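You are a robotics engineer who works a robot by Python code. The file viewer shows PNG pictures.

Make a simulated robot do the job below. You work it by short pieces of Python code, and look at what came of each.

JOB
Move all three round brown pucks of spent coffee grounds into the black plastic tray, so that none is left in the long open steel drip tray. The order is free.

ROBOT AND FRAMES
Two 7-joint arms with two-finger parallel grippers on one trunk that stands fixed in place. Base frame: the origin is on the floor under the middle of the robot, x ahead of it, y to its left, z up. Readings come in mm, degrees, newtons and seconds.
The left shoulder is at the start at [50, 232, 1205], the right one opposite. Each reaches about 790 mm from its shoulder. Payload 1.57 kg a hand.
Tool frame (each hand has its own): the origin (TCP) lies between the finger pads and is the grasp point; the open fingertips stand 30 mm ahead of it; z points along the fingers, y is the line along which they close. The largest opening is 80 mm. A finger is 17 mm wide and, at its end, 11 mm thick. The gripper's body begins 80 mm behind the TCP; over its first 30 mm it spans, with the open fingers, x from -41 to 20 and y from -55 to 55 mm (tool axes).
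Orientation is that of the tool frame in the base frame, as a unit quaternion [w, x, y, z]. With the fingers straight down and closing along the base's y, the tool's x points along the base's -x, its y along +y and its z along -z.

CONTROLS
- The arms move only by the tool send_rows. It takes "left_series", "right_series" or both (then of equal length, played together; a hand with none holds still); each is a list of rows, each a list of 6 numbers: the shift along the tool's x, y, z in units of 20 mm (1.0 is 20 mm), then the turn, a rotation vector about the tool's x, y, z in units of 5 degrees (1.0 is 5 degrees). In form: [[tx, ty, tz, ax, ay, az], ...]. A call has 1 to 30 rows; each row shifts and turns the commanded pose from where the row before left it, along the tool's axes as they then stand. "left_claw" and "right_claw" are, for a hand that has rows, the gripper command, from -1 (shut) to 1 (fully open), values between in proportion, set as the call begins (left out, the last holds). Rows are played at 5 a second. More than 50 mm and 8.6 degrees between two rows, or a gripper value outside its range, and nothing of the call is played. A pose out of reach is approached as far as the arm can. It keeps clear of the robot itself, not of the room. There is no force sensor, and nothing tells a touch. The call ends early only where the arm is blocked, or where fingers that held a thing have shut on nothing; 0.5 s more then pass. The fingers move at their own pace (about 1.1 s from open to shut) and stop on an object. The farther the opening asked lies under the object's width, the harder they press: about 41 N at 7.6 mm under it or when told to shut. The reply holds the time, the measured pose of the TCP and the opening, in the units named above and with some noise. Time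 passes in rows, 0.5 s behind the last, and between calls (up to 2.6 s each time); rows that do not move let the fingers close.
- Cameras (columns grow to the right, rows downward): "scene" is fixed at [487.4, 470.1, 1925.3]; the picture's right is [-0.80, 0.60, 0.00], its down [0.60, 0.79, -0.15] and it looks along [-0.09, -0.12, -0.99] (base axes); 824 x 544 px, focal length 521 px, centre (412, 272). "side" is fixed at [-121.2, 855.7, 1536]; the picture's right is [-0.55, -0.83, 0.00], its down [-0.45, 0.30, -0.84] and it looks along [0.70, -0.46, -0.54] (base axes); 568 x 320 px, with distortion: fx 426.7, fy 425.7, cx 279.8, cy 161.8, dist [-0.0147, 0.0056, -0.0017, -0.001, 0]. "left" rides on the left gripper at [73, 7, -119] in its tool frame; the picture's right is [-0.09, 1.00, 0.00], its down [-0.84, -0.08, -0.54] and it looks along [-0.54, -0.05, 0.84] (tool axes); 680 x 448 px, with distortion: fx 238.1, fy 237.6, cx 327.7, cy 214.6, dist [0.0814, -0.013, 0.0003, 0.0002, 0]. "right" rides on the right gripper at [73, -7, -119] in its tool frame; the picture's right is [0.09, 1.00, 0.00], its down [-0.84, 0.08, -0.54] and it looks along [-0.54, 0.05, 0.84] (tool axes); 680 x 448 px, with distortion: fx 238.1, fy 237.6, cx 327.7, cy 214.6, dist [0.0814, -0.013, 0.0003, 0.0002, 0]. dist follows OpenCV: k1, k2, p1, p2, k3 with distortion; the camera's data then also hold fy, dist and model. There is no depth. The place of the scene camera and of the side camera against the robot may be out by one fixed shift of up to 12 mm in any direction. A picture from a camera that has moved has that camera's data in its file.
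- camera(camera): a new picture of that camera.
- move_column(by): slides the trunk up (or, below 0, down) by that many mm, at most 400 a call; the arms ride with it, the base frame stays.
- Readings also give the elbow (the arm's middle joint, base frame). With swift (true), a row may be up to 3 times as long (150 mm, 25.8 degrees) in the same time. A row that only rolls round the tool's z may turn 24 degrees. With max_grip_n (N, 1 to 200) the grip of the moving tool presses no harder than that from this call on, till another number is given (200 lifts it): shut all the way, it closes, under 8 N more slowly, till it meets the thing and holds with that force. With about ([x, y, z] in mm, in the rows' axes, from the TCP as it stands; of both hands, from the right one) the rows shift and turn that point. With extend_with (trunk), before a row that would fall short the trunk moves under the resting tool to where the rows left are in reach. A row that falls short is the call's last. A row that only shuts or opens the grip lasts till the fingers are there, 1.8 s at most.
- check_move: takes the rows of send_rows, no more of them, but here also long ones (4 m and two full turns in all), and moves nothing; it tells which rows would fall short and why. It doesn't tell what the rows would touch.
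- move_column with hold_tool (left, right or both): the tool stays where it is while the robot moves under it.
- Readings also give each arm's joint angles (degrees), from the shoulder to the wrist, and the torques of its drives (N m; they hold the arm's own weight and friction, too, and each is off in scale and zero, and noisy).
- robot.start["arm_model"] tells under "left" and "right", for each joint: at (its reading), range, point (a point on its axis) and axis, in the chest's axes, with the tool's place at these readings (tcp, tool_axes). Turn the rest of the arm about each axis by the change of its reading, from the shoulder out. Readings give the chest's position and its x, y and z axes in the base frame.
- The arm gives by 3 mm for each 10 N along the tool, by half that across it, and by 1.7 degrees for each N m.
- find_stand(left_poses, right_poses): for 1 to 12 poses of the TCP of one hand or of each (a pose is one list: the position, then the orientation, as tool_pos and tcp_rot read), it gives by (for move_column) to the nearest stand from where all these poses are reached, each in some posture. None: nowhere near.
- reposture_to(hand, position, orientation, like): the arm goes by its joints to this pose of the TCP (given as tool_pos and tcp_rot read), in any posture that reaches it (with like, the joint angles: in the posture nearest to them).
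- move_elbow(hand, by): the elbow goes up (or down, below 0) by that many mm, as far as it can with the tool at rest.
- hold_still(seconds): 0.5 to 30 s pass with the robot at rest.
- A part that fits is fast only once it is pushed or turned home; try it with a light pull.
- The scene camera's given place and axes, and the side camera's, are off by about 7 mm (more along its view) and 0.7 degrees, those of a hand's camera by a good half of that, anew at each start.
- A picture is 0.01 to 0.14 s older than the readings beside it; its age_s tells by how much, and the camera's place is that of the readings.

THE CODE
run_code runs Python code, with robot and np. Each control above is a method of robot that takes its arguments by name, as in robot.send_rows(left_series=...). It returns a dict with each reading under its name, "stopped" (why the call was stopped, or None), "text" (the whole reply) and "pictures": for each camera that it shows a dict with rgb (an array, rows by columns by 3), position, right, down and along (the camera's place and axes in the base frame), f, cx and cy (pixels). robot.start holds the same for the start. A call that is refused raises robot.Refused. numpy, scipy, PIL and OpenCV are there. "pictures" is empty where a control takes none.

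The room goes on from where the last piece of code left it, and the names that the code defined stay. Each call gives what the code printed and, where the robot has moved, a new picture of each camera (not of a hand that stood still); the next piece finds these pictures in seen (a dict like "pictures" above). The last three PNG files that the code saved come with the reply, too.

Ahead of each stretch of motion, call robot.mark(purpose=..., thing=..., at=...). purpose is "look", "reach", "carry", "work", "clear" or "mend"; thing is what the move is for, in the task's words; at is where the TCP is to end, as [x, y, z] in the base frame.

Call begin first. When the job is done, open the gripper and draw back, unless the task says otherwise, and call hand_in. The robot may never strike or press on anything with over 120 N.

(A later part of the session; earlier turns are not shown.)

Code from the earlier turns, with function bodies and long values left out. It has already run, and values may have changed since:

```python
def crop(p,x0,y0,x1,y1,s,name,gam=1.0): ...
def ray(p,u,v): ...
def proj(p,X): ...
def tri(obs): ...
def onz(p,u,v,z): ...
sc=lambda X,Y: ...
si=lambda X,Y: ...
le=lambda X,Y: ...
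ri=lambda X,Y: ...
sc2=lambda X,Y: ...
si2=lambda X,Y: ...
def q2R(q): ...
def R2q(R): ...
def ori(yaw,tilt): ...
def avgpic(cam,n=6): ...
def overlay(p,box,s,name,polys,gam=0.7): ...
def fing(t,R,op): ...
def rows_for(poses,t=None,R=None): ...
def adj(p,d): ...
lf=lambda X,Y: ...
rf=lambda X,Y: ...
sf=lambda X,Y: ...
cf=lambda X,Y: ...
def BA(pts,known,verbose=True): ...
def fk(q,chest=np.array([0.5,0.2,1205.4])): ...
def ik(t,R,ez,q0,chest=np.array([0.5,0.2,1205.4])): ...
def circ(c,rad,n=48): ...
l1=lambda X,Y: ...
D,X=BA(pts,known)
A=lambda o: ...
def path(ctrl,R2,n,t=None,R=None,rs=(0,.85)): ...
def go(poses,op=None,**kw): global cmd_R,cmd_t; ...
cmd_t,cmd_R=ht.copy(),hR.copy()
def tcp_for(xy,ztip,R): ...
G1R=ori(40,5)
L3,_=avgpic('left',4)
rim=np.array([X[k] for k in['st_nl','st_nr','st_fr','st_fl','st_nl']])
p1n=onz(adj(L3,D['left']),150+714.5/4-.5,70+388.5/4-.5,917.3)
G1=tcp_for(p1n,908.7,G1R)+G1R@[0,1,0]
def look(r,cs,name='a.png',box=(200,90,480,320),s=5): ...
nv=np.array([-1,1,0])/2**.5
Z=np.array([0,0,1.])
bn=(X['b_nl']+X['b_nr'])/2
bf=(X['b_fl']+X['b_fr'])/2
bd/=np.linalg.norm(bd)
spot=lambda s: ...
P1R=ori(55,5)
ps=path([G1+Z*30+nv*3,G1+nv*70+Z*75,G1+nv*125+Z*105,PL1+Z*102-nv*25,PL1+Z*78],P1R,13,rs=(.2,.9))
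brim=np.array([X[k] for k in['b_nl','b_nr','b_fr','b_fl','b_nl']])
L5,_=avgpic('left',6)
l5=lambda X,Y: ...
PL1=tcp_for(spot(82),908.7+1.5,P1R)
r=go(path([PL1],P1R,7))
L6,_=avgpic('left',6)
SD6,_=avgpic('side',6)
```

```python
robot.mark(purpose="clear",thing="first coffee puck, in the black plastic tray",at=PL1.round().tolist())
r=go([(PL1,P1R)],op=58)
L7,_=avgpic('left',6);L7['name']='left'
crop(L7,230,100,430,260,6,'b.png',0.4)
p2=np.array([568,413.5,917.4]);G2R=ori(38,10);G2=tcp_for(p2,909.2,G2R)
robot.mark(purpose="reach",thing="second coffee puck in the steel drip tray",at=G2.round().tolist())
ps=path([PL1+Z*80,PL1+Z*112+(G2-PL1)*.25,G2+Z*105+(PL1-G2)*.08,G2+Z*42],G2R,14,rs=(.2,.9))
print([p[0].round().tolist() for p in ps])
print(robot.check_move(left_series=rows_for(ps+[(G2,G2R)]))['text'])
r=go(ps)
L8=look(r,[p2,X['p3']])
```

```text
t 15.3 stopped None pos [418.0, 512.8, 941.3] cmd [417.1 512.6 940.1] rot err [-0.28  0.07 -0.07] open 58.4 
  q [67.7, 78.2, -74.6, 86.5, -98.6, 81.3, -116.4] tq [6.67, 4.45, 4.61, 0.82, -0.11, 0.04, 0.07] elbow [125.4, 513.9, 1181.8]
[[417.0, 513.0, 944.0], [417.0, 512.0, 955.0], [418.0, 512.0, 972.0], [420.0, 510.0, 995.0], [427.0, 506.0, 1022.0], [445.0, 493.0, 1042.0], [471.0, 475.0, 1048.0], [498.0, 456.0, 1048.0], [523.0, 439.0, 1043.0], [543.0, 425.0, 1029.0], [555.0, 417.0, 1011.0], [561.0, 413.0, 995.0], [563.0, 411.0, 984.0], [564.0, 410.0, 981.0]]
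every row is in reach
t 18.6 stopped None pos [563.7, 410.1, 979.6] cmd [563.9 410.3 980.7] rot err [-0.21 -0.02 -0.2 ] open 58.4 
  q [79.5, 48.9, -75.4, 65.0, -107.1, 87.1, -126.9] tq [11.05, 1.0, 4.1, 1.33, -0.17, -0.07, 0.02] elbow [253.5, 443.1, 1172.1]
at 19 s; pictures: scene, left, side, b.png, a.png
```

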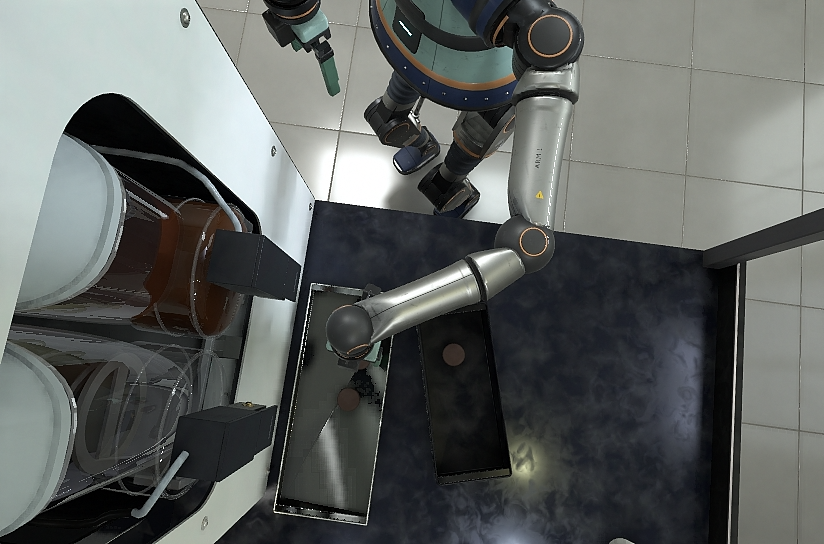

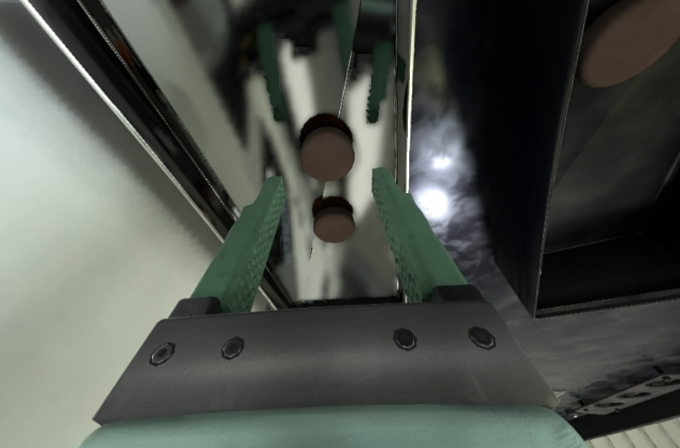

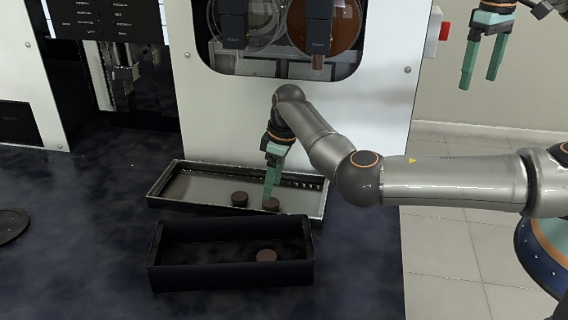

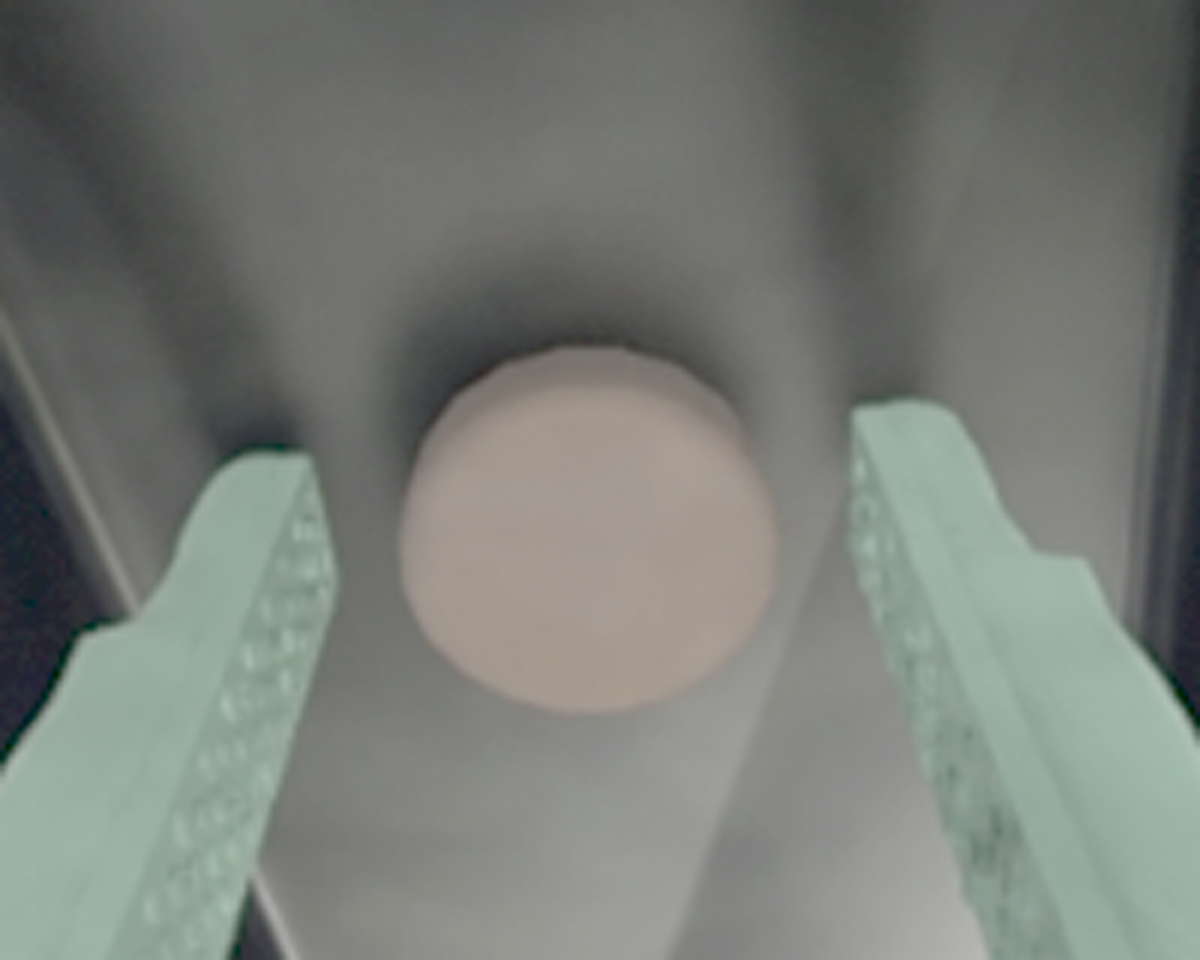

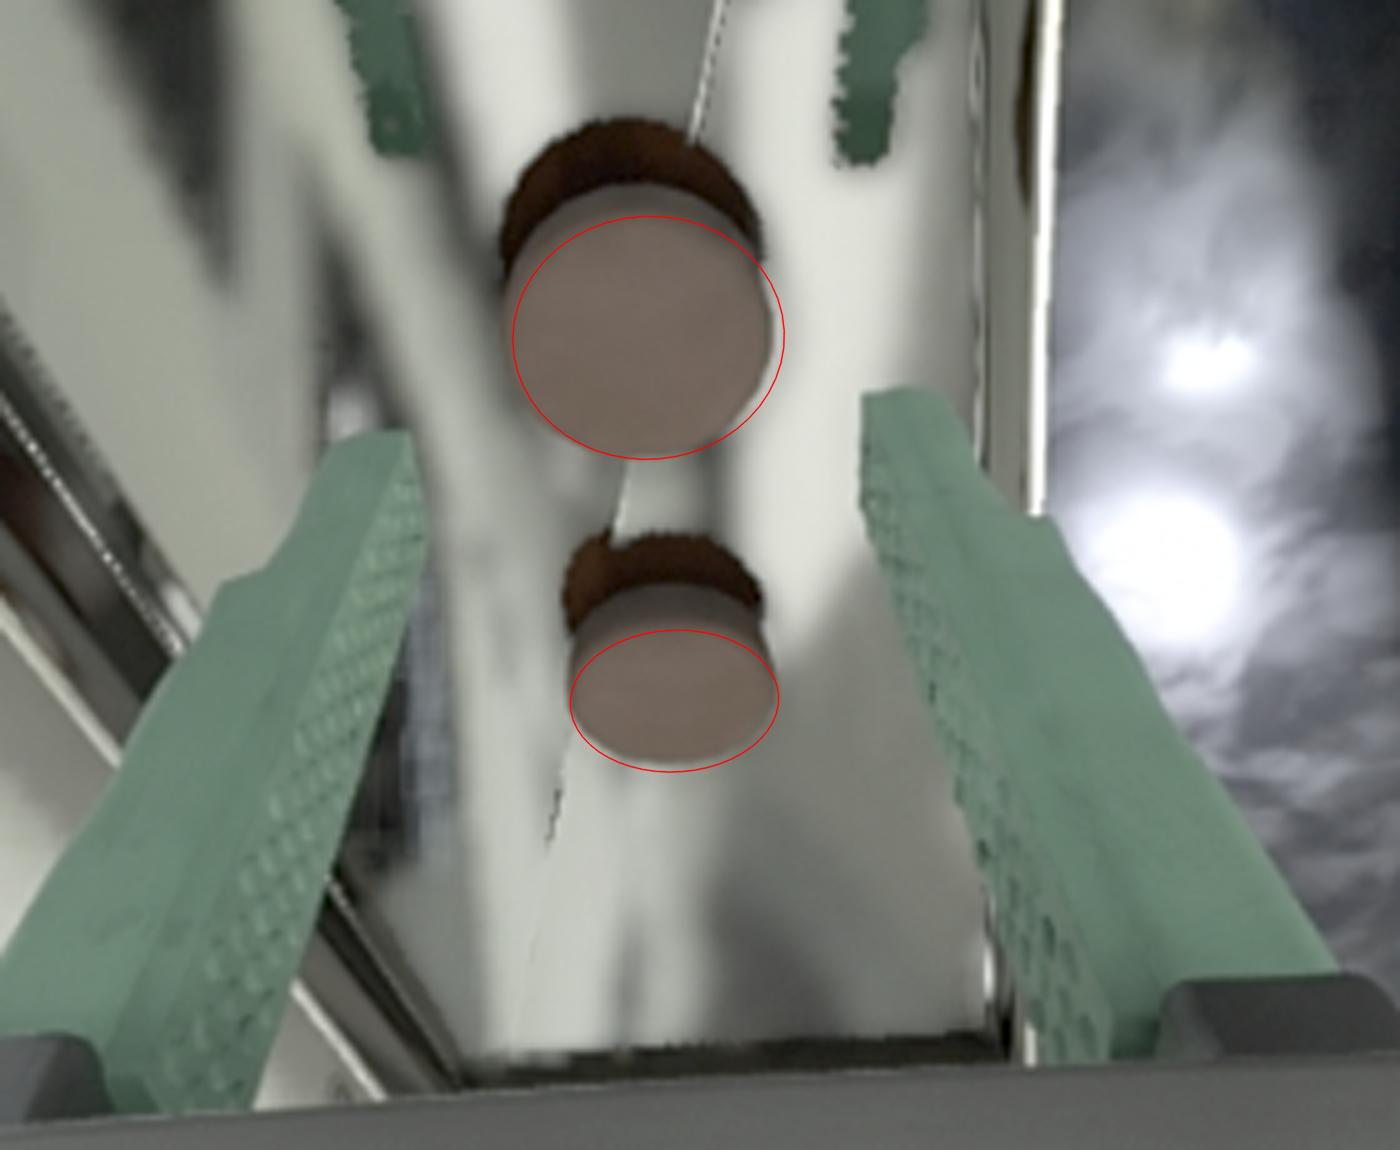

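```python
G2=G2+G2R@[-0.5,-0.7,0]
robot.mark(purpose="reach",thing="second coffee puck in the steel drip tray",at=G2.round().tolist())
r=go(path([G2],G2R,5))
if abs(r['left_tool_pos'][2]-G2[2])<2.5:
    r=go([(G2,G2R)],op=0,max_grip_n=8)
L9=look(r,[p2])
```

```text
t 20.0 stopped None pos [564.9, 409.5, 937.7] cmd [564.7 410.  938.8] rot err [-0.19 -0.02  0.06] open 58.4 
  q [75.4, 47.9, -76.3, 63.3, -108.0, 82.1, -126.8] tq [11.12, 1.83, 3.91, 1.36, -0.19, -0.1, 0.04] elbow [252.5, 436.1, 1160.6]
t 21.5 stopped None pos [565.0, 409.4, 938.1] cmd [564.7 410.  938.8] rot err [-0.19 -0.02  0.06] open 41.7 
  q [75.4, 47.9, -76.3, 63.3, -108.0, 82.1, -126.8] tq [11.5, 2.42, 4.13, 1.64, -0.15, -0.02, 0.07] elbow [252.5, 436.1, 1160.6]
at 22 s; pictures: scene, left, side, a.png
```

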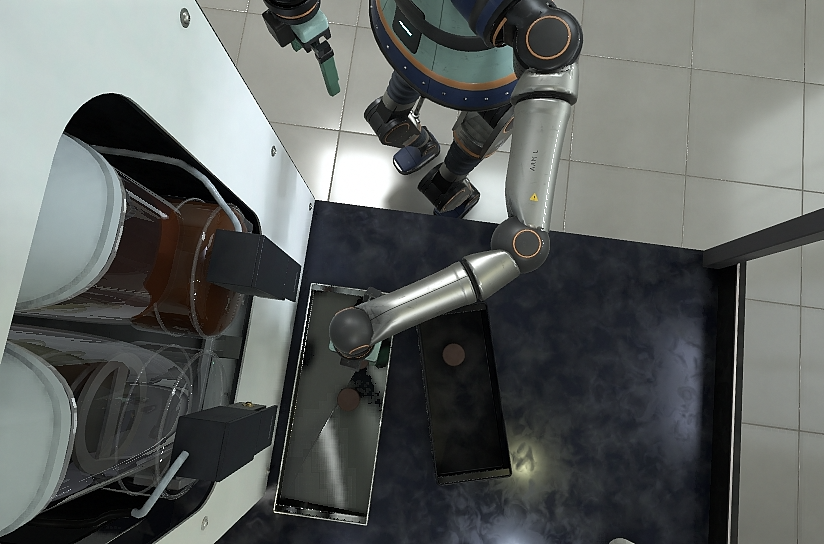

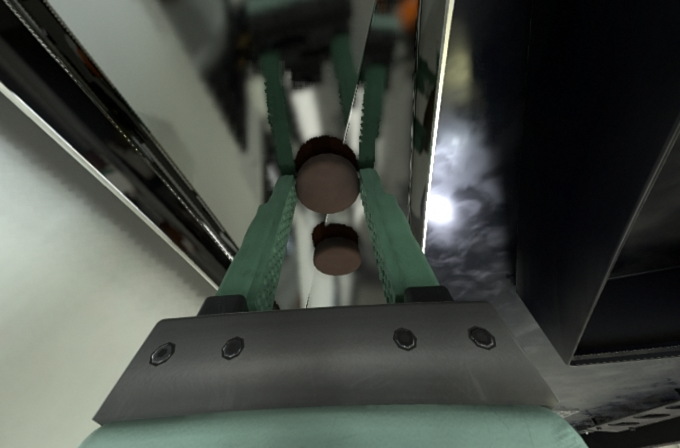

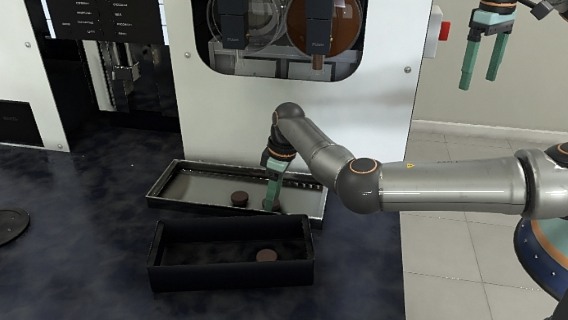

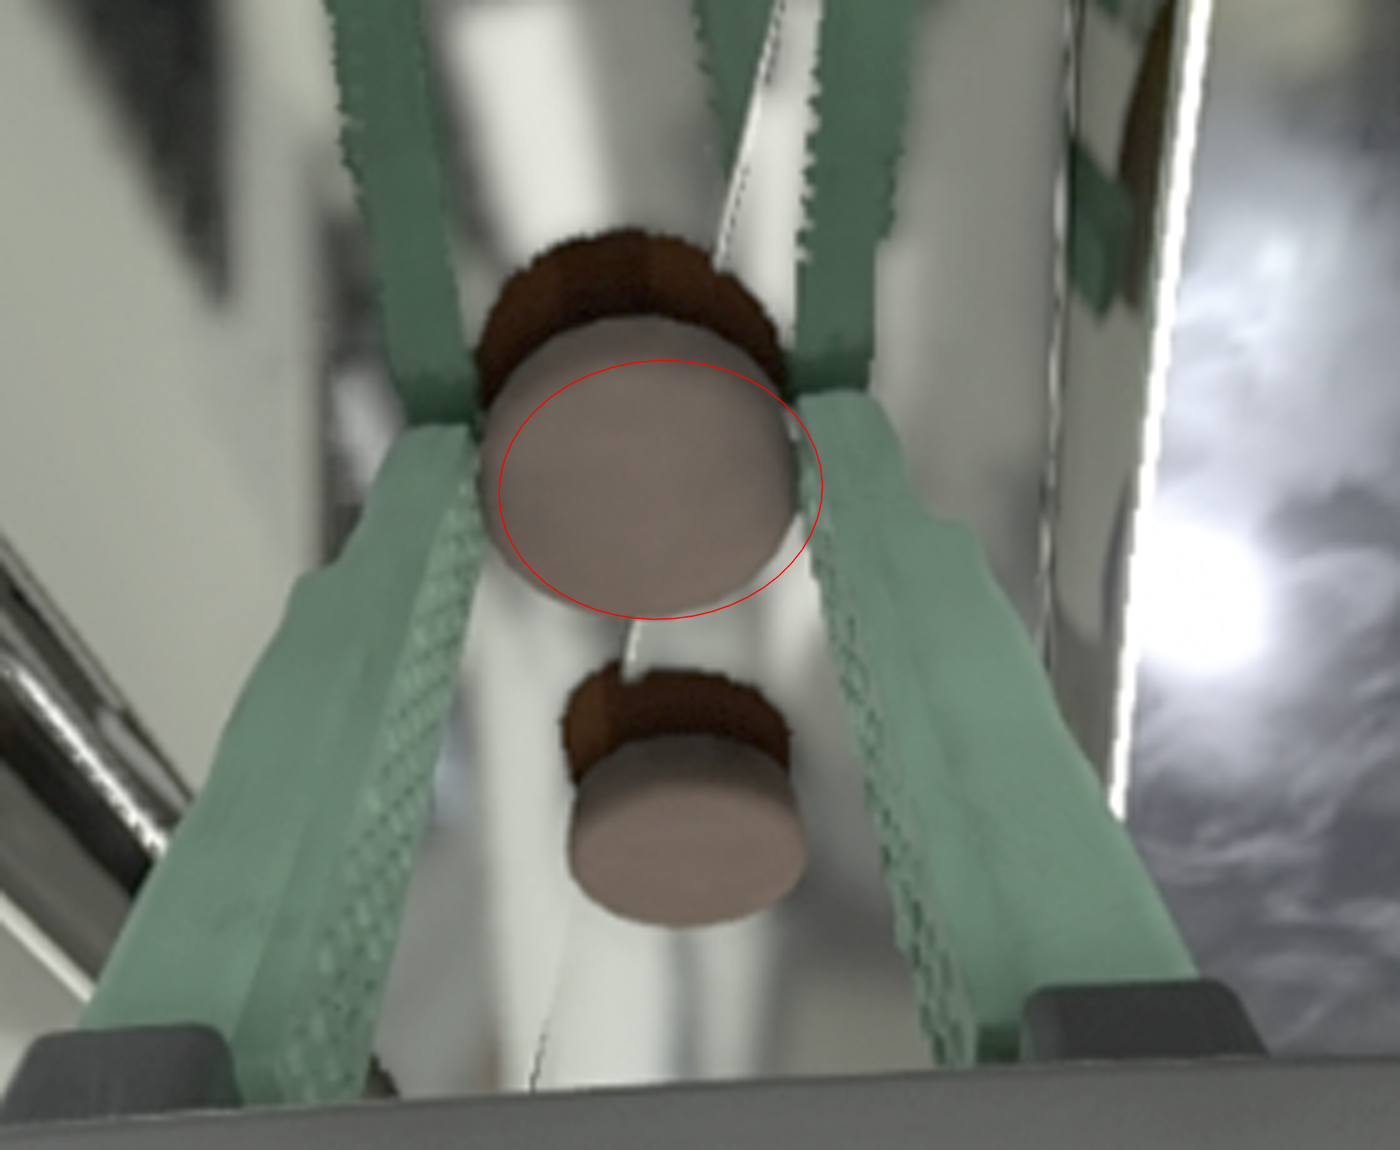

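```python
P2R=ori(55,10);PL2=tcp_for(spot(150),909.2-0.3,P2R)
robot.mark(purpose="carry",thing="second coffee puck, into the black plastic tray",at=PL2.round().tolist())
ps=path([G2+Z*55,G2+Z*108+(PL2-G2)*.2,PL2+Z*112+(G2-PL2)*.2,PL2+Z*80,PL2],P2R,17,rs=(.15,.75))
print([p[0].round().tolist() for p in ps])
r=go(ps)
L10,_=avgpic('left',6);L10['name']='left'
crop(L10,230,100,430,260,6,'a.png',0.4)
p3=np.array([632,461.5,917.5])
for y,t in [(30,15),(30,18),(30,20),(35,20),(30,22)]:
    R=ori(y,t);G=tcp_for(p3,910,R)
    print(y,t,robot.check_move(left_series=rows_for(path([PL2+Z*80,PL2+Z*112+(G-PL2)*.25,G+Z*105+(PL2-G)*.12,G+Z*42],R,14,rs=(.2,.9))+[(G,R)]))['text'],ik(G,R,1160,r['left_joint angles'])[0].round())
```

```text
[[565.0, 410.0, 942.0], [565.0, 410.0, 951.0], [564.0, 411.0, 965.0], [562.0, 414.0, 985.0], [558.0, 420.0, 1007.0], [548.0, 433.0, 1029.0], [532.0, 455.0, 1043.0], [514.0, 480.0, 1048.0], [495.0, 507.0, 1049.0], [476.0, 533.0, 1045.0], [460.0, 555.0, 1033.0], [454.0, 564.0, 1008.0], [451.0, 567.0, 984.0], [450.0, 569.0, 965.0], [450.0, 569.0, 950.0], [450.0, 569.0, 941.0], [450.0, 569.0, 938.0]]
t 25.2 stopped None pos [450.8, 568.8, 939.9] cmd [450.1 569.1 938.4] rot err [ 0.15 -0.01 -0.15] open 41.7 
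  q [69.8, 73.7, -75.1, 72.2, -102.0, 78.0, -125.7] tq [7.02, 5.4, 4.1, 0.81, -0.17, -0.02, 0.04] elbow [147.4, 507.3, 1177.3]
30 15 every row is in reach [  78.   36.  -73.   33. -110.   74. -153.]
30 18 every row is in reach [  78.   40.  -77.   42. -109.   71. -147.]
30 20 every row is in reach [  78.   43.  -79.   46. -110.   69. -144.]
35 20 every row is in reach [  78.   41.  -79.   45. -112.   70. -139.]
30 22 every row is in reach [  77.   44.  -80.   51. -111.   67. -141.]
at 25 s; pictures: scene, left, side, a.png
```

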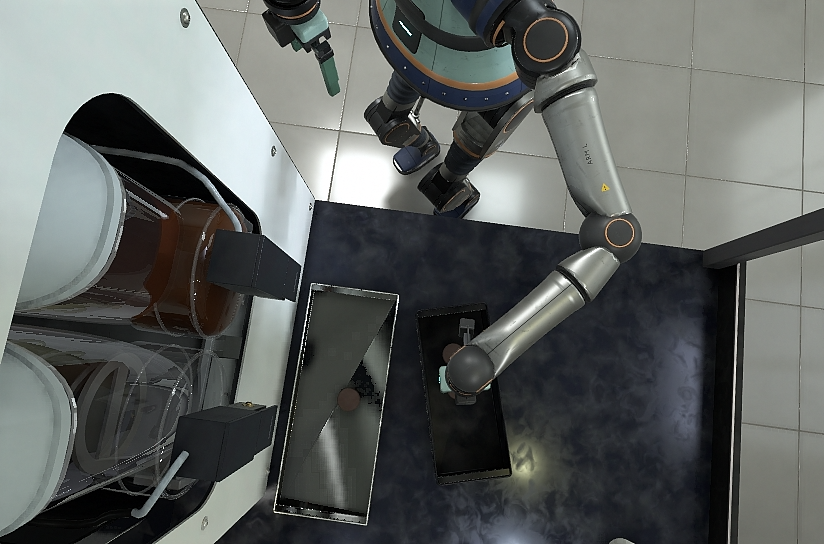

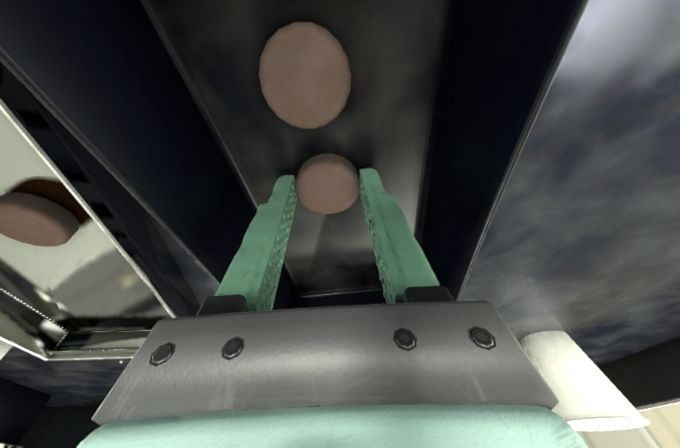

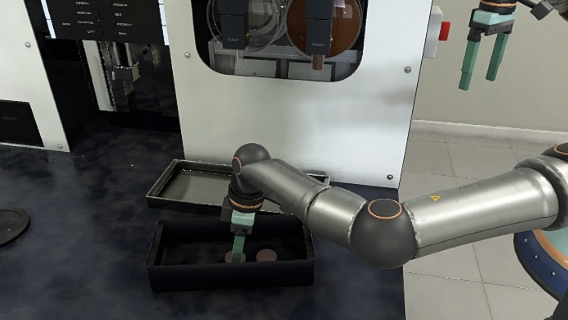

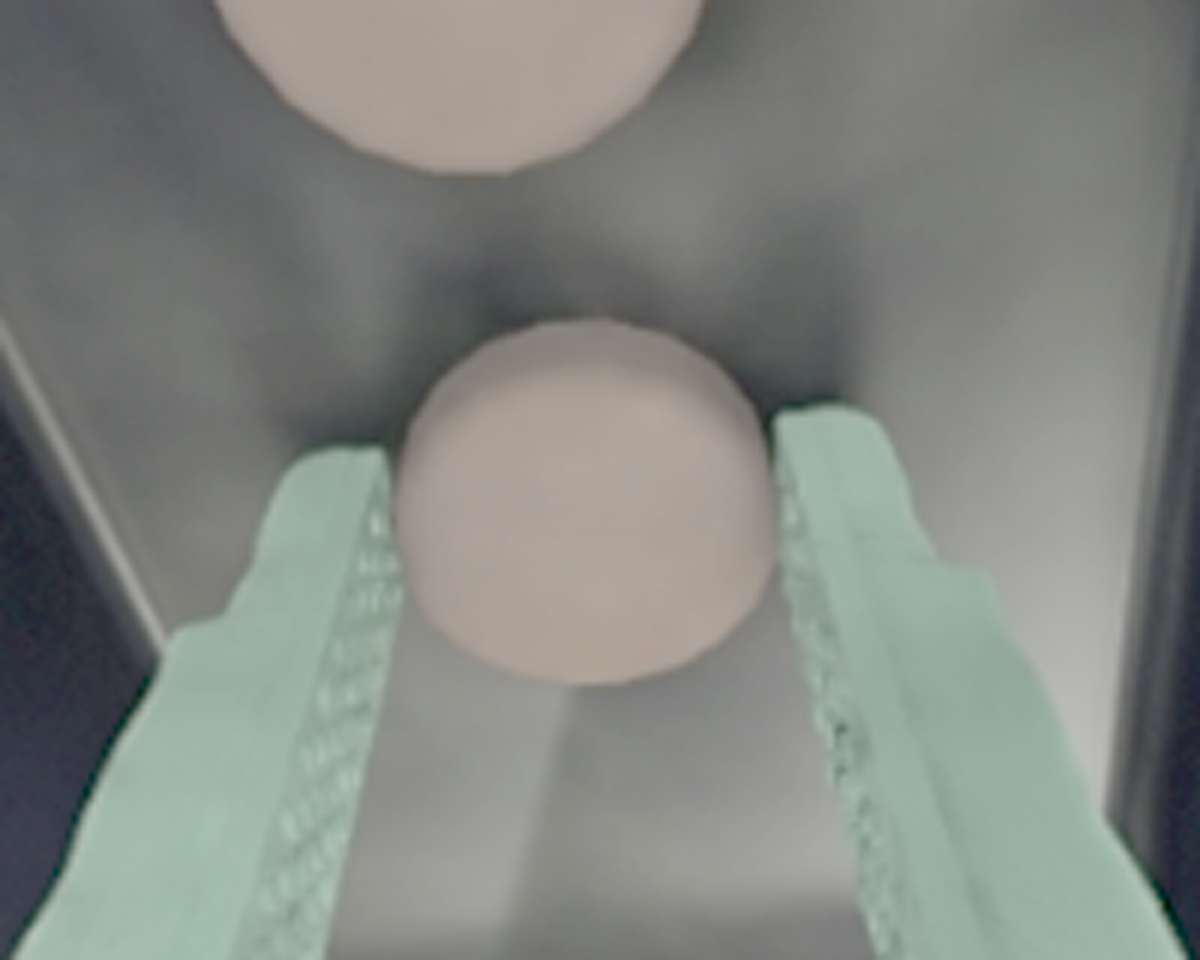

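```python
robot.mark(purpose="clear",thing="second coffee puck, in the black plastic tray",at=PL2.round().tolist())
r=go([(PL2,P2R)],op=58)
G3R=ori(34,17);G3=tcp_for(p3,910.2,G3R)
robot.mark(purpose="reach",thing="third coffee puck in the steel drip tray",at=G3.round().tolist())
ps=path([PL2+Z*80,PL2+Z*112+(G3-PL2)*.25,G3+Z*100+(PL2-G3)*.12,G3+Z*42],G3R,14,rs=(.2,.9))
r=go(ps)
L11=look(r,[p3])
```

```text
t 25.7 stopped None pos [450.5, 568.9, 939.8] cmd [450.1 569.1 938.4] rot err [ 0.1   0.1  -0.15] open 58.1 
  q [69.8, 73.7, -75.1, 72.2, -102.0, 78.0, -125.7] tq [7.69, 4.99, 4.3, 0.87, -0.15, -0.03, 0.08] elbow [147.4, 507.3, 1177.3]
t 29.0 stopped None pos [625.2, 457.0, 979.6] cmd [624.7 456.6 980.9] rot err [-0.24 -0.02 -0.2 ] open 58.1 
  q [82.4, 38.9, -76.3, 39.9, -110.6, 77.3, -144.6] tq [12.57, 1.7, 2.72, 2.14, -0.19, -0.12, 0.13] elbow [287.0, 400.0, 1179.1]
at 29 s; pictures: scene, left, side, a.png
```

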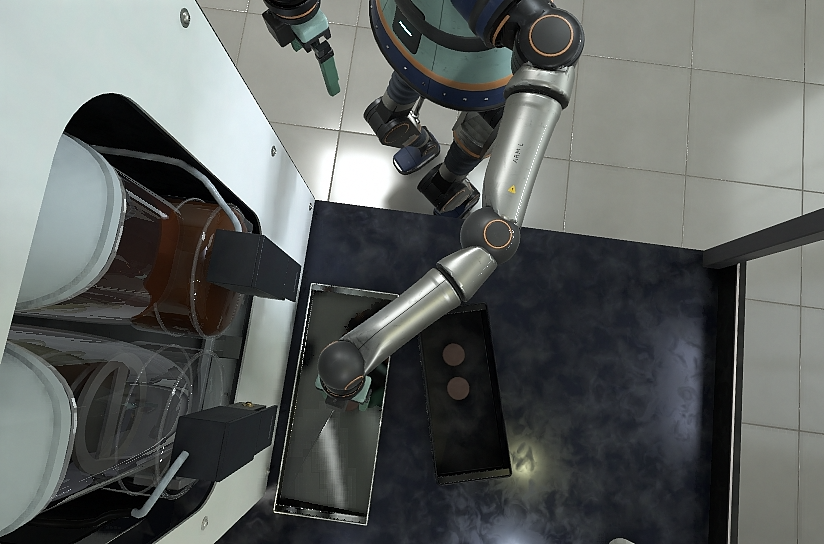

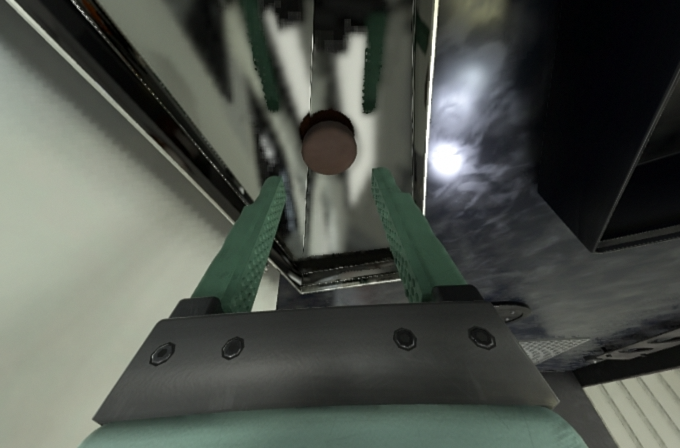

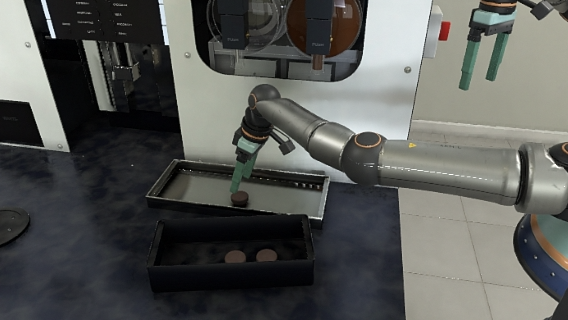

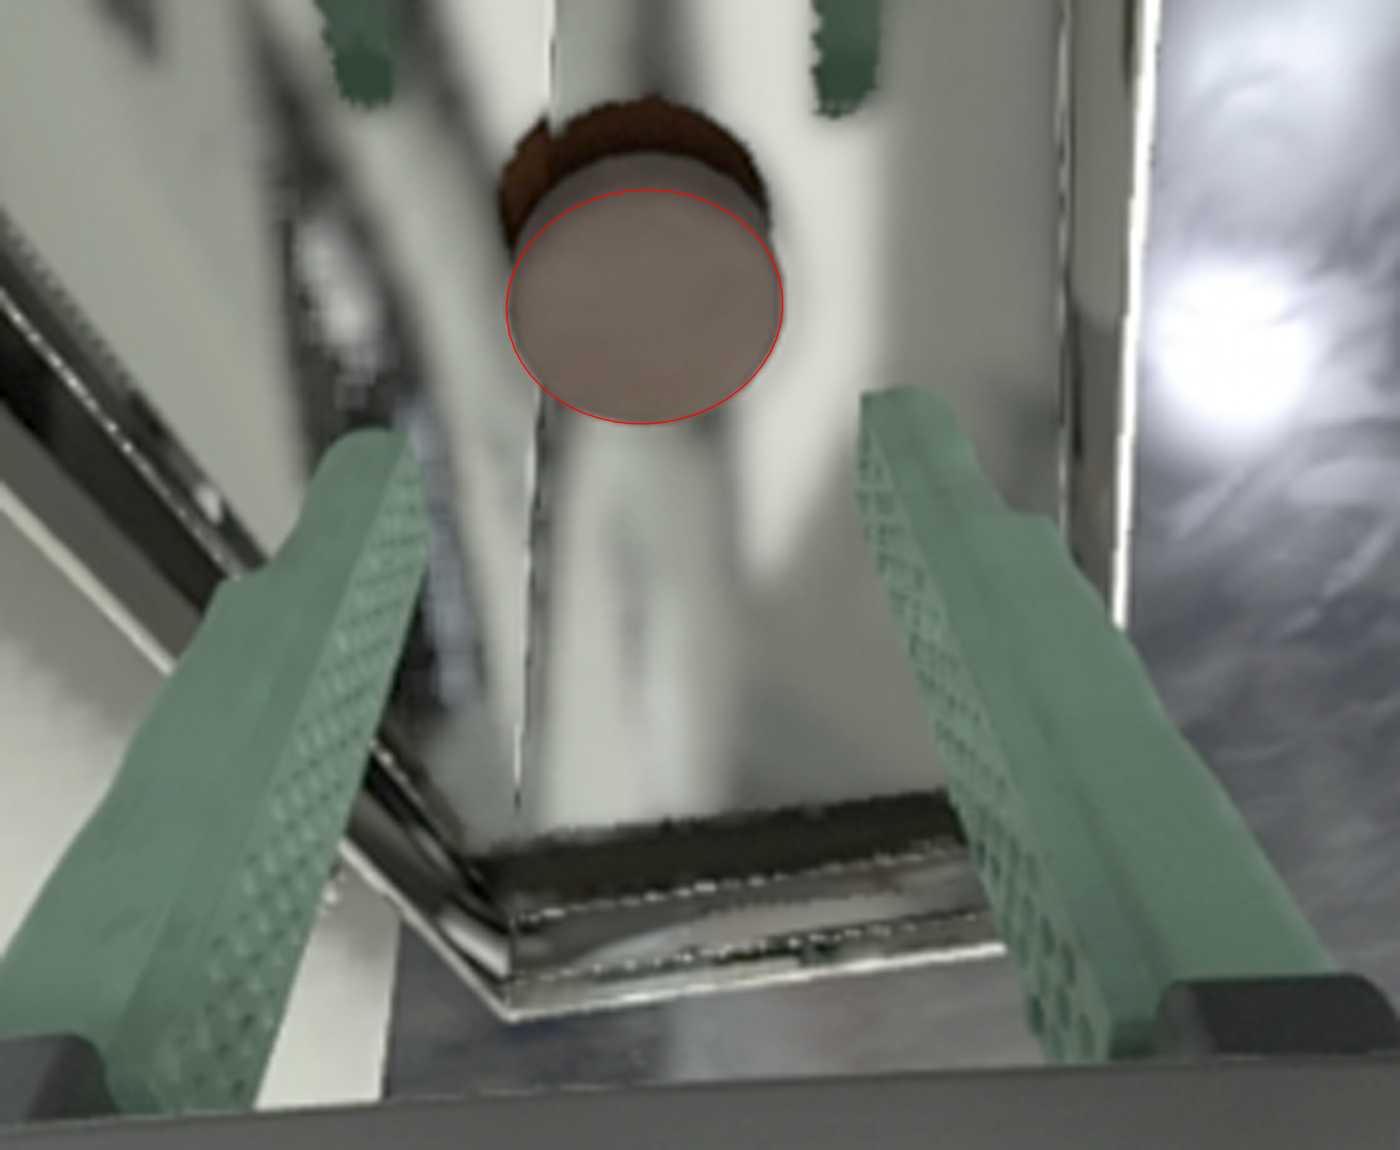

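```python
G3=G3+[1,0.7,0]
robot.mark(purpose="reach",thing="third coffee puck in the steel drip tray",at=G3.round().tolist())
r=go(path([G3],G3R,5))
if abs(r['left_tool_pos'][2]-G3[2])<2.5:
    r=go([(G3,G3R)],op=0,max_grip_n=8)
L12=look(r,[p3])
```

```text
t 30.3 stopped None pos [625.7, 456.1, 939.7] cmd [625.7 457.3 938.9] rot err [-0.24 -0.02 -0.2 ] open 58.1 
  q [78.4, 37.5, -76.6, 37.2, -110.4, 72.4, -144.9] tq [12.42, 1.47, 2.5, 1.26, -0.17, -0.17, 0.01] elbow [294.2, 396.4, 1163.5]
t 31.9 stopped None pos [625.6, 456.2, 939.5] cmd [625.7 457.3 938.9] rot err [-0.24 -0.02 -0.2 ] open 42.1 
  q [78.4, 37.5, -76.6, 37.3, -110.4, 72.4, -144.9] tq [12.82, 1.95, 2.53, 1.88, -0.15, -0.11, 0.07] elbow [294.2, 396.4, 1163.5]
at 32 s; pictures: scene, left, side, a.png
```

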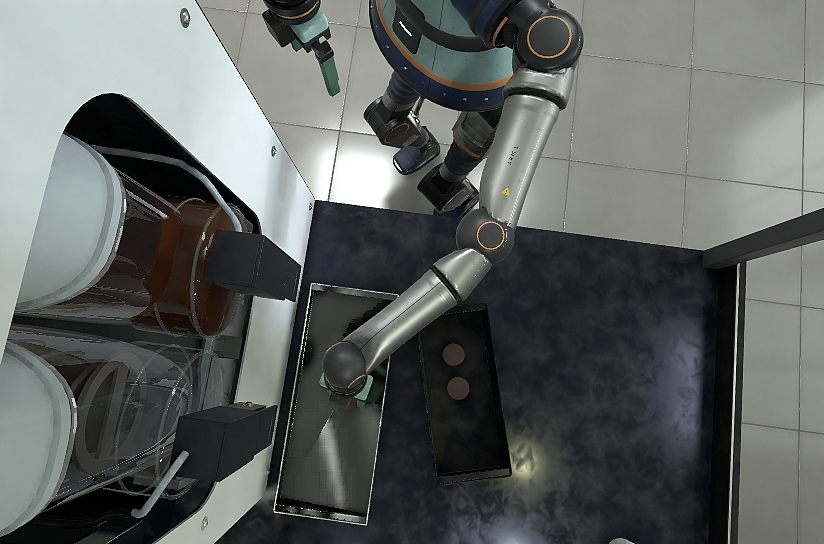

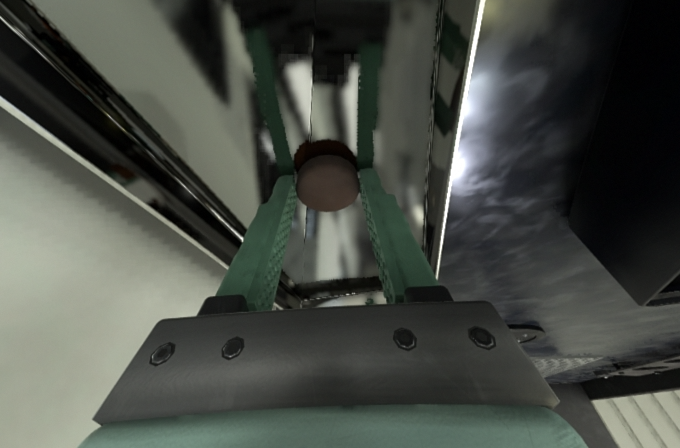

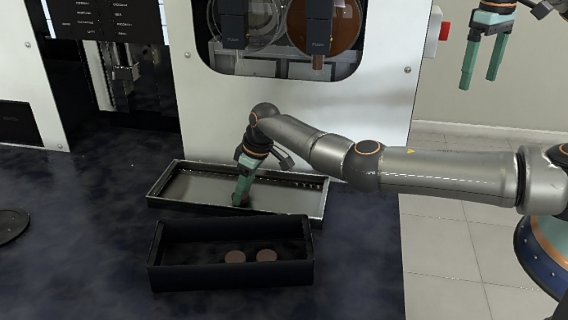

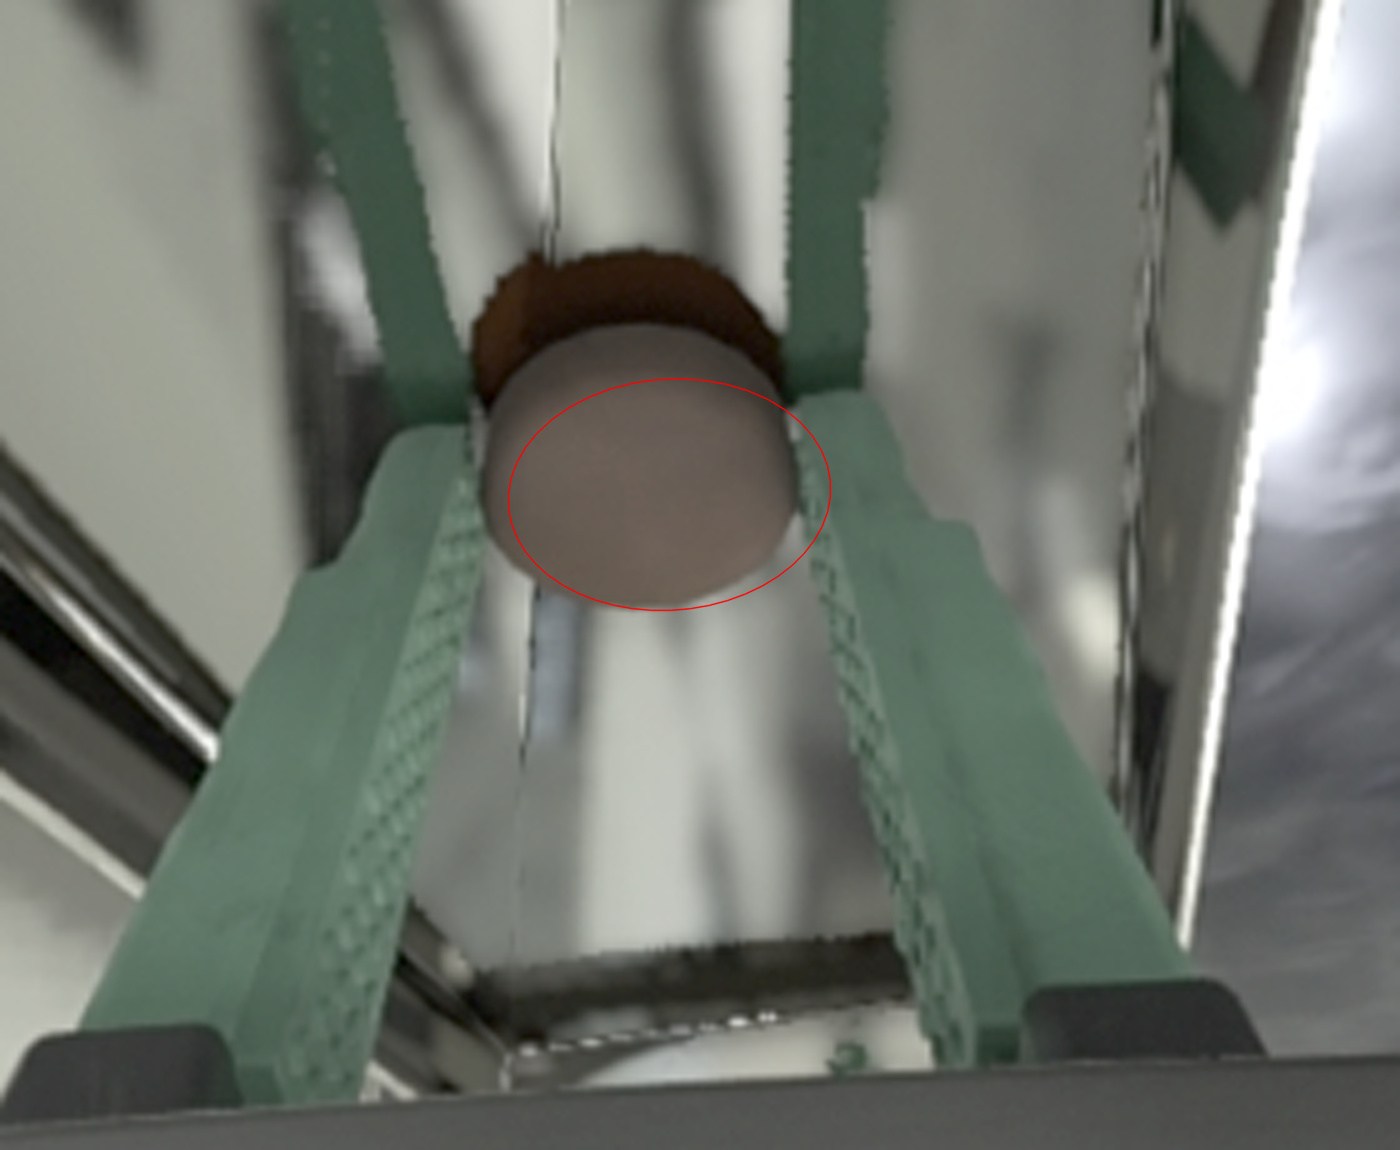

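```python
P3R=ori(55,17);PL3=tcp_for(spot(216),910.2,P3R)
robot.mark(purpose="carry",thing="third coffee puck, into the black plastic tray",at=PL3.round().tolist())
ps=path([G3+Z*50,G3+Z*106+(PL3-G3)*.22,PL3+Z*112+(G3-PL3)*.2,PL3+Z*80,PL3],P3R,17,rs=(.2,.75))
r=go(ps)
L13,_=avgpic('left',4)
crop(L13,230,100,430,260,6,'a.png',0.4)
```

```text
t 35.8 stopped None pos [481.9, 622.9, 938.5] cmd [481.5 623.  938.9] rot err [-0.07 -0.02  0.12] open 42.1 
  q [72.3, 68.1, -76.7, 57.6, -106.2, 71.9, -133.6] tq [8.26, 3.49, 3.77, 0.62, -0.17, -0.09, 0.06] elbow [175.5, 495.2, 1173.9]
at 36 s; pictures: scene, left, side, a.png
```

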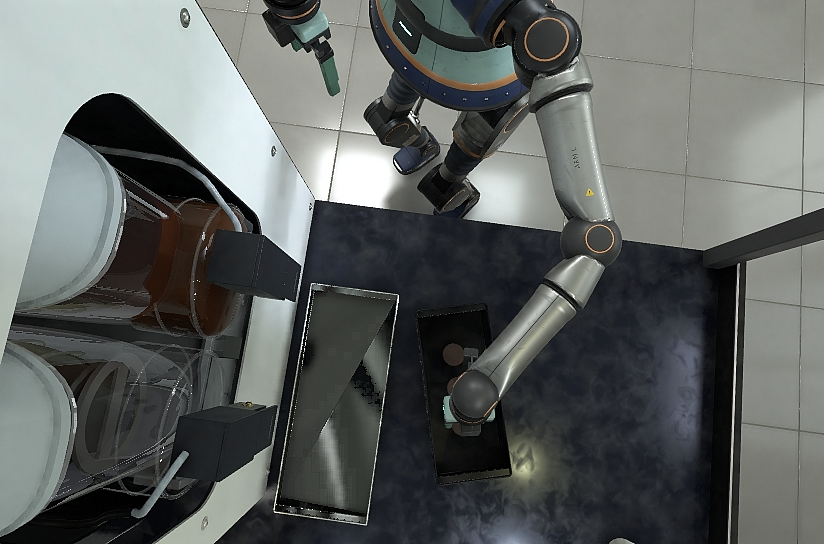

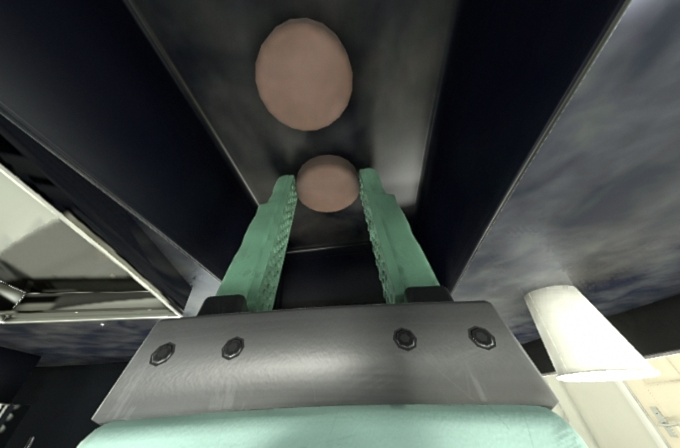

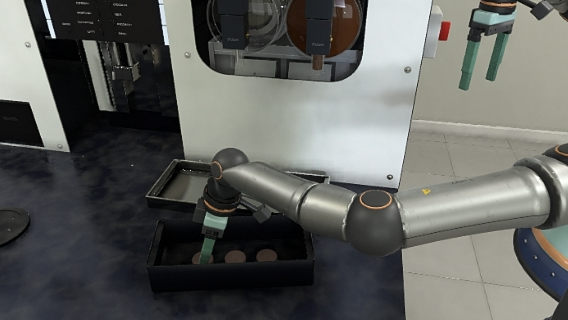

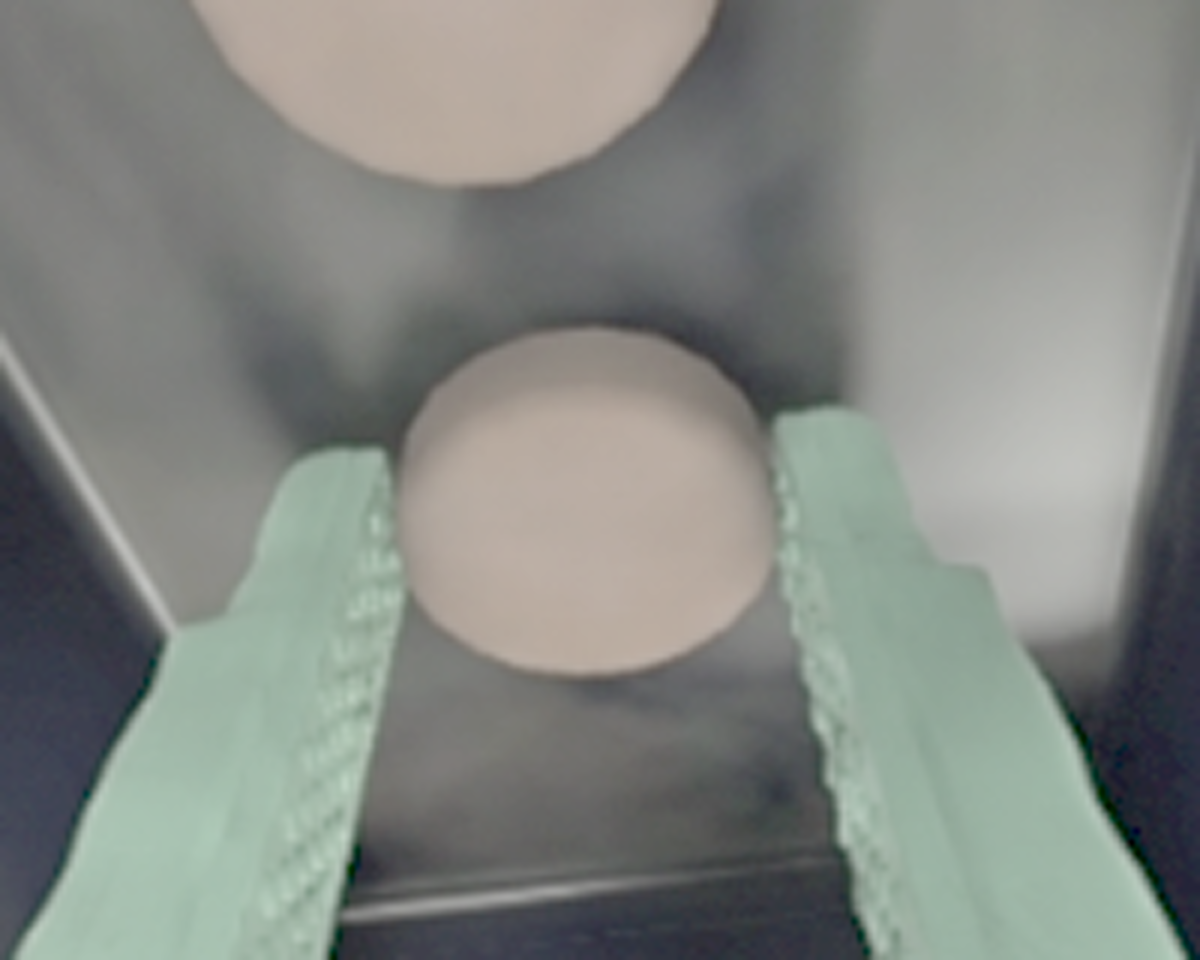

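```python
E=np.array([345,440,1120.])
robot.mark(purpose="clear",thing="third coffee puck, in the black plastic tray",at=E.tolist())
r=go([(PL3,P3R)],op=58)
r=go(path([PL3+Z*40,PL3+Z*100-bd*20],P3R,6))
r=go(path([cmd_t+Z*45-bd*25,E],ori(45,5),9),op=80)
SF,_=avgpic('scene',4)
overlay(adj(SF,D['scene']),(260,250,530,540),4,'a.png',[rim,brim],0.6)
```

```text
t 36.3 stopped None pos [482.0, 622.7, 938.5] cmd [481.5 623.  938.9] rot err [0.07 0.01 0.3 ] open 58.1 
  q [72.3, 68.1, -76.7, 57.7, -106.2, 71.9, -133.5] tq [8.21, 4.78, 3.91, 0.78, -0.22, -0.1, 0.06] elbow [175.5, 495.2, 1173.9]
t 38.0 stopped None pos [472.9, 605.8, 1038.4] cmd [ 471.4  605.8 1038.9] rot err [0.03 0.01 0.05] open 58.1 
  q [83.0, 72.1, -72.7, 66.9, -109.0, 87.6, -131.8] tq [8.35, 1.1, 4.32, 1.03, -0.22, -0.05, 0.01] elbow [157.2, 505.2, 1198.8]
t 40.1 stopped None pos [343.8, 438.4, 1121.1] cmd [ 345.  440. 1120.] rot err [-0.32 -0.22  0.05] open 80.2 
  q [88.5, 85.6, -63.4, 110.6, -86.1, 112.0, -110.1] tq [5.22, 0.28, 4.15, -0.65, -0.06, 0.08, 0.05] elbow [89.9, 523.7, 1212.1]
at 40 s; pictures: scene, left, side, a.png
```

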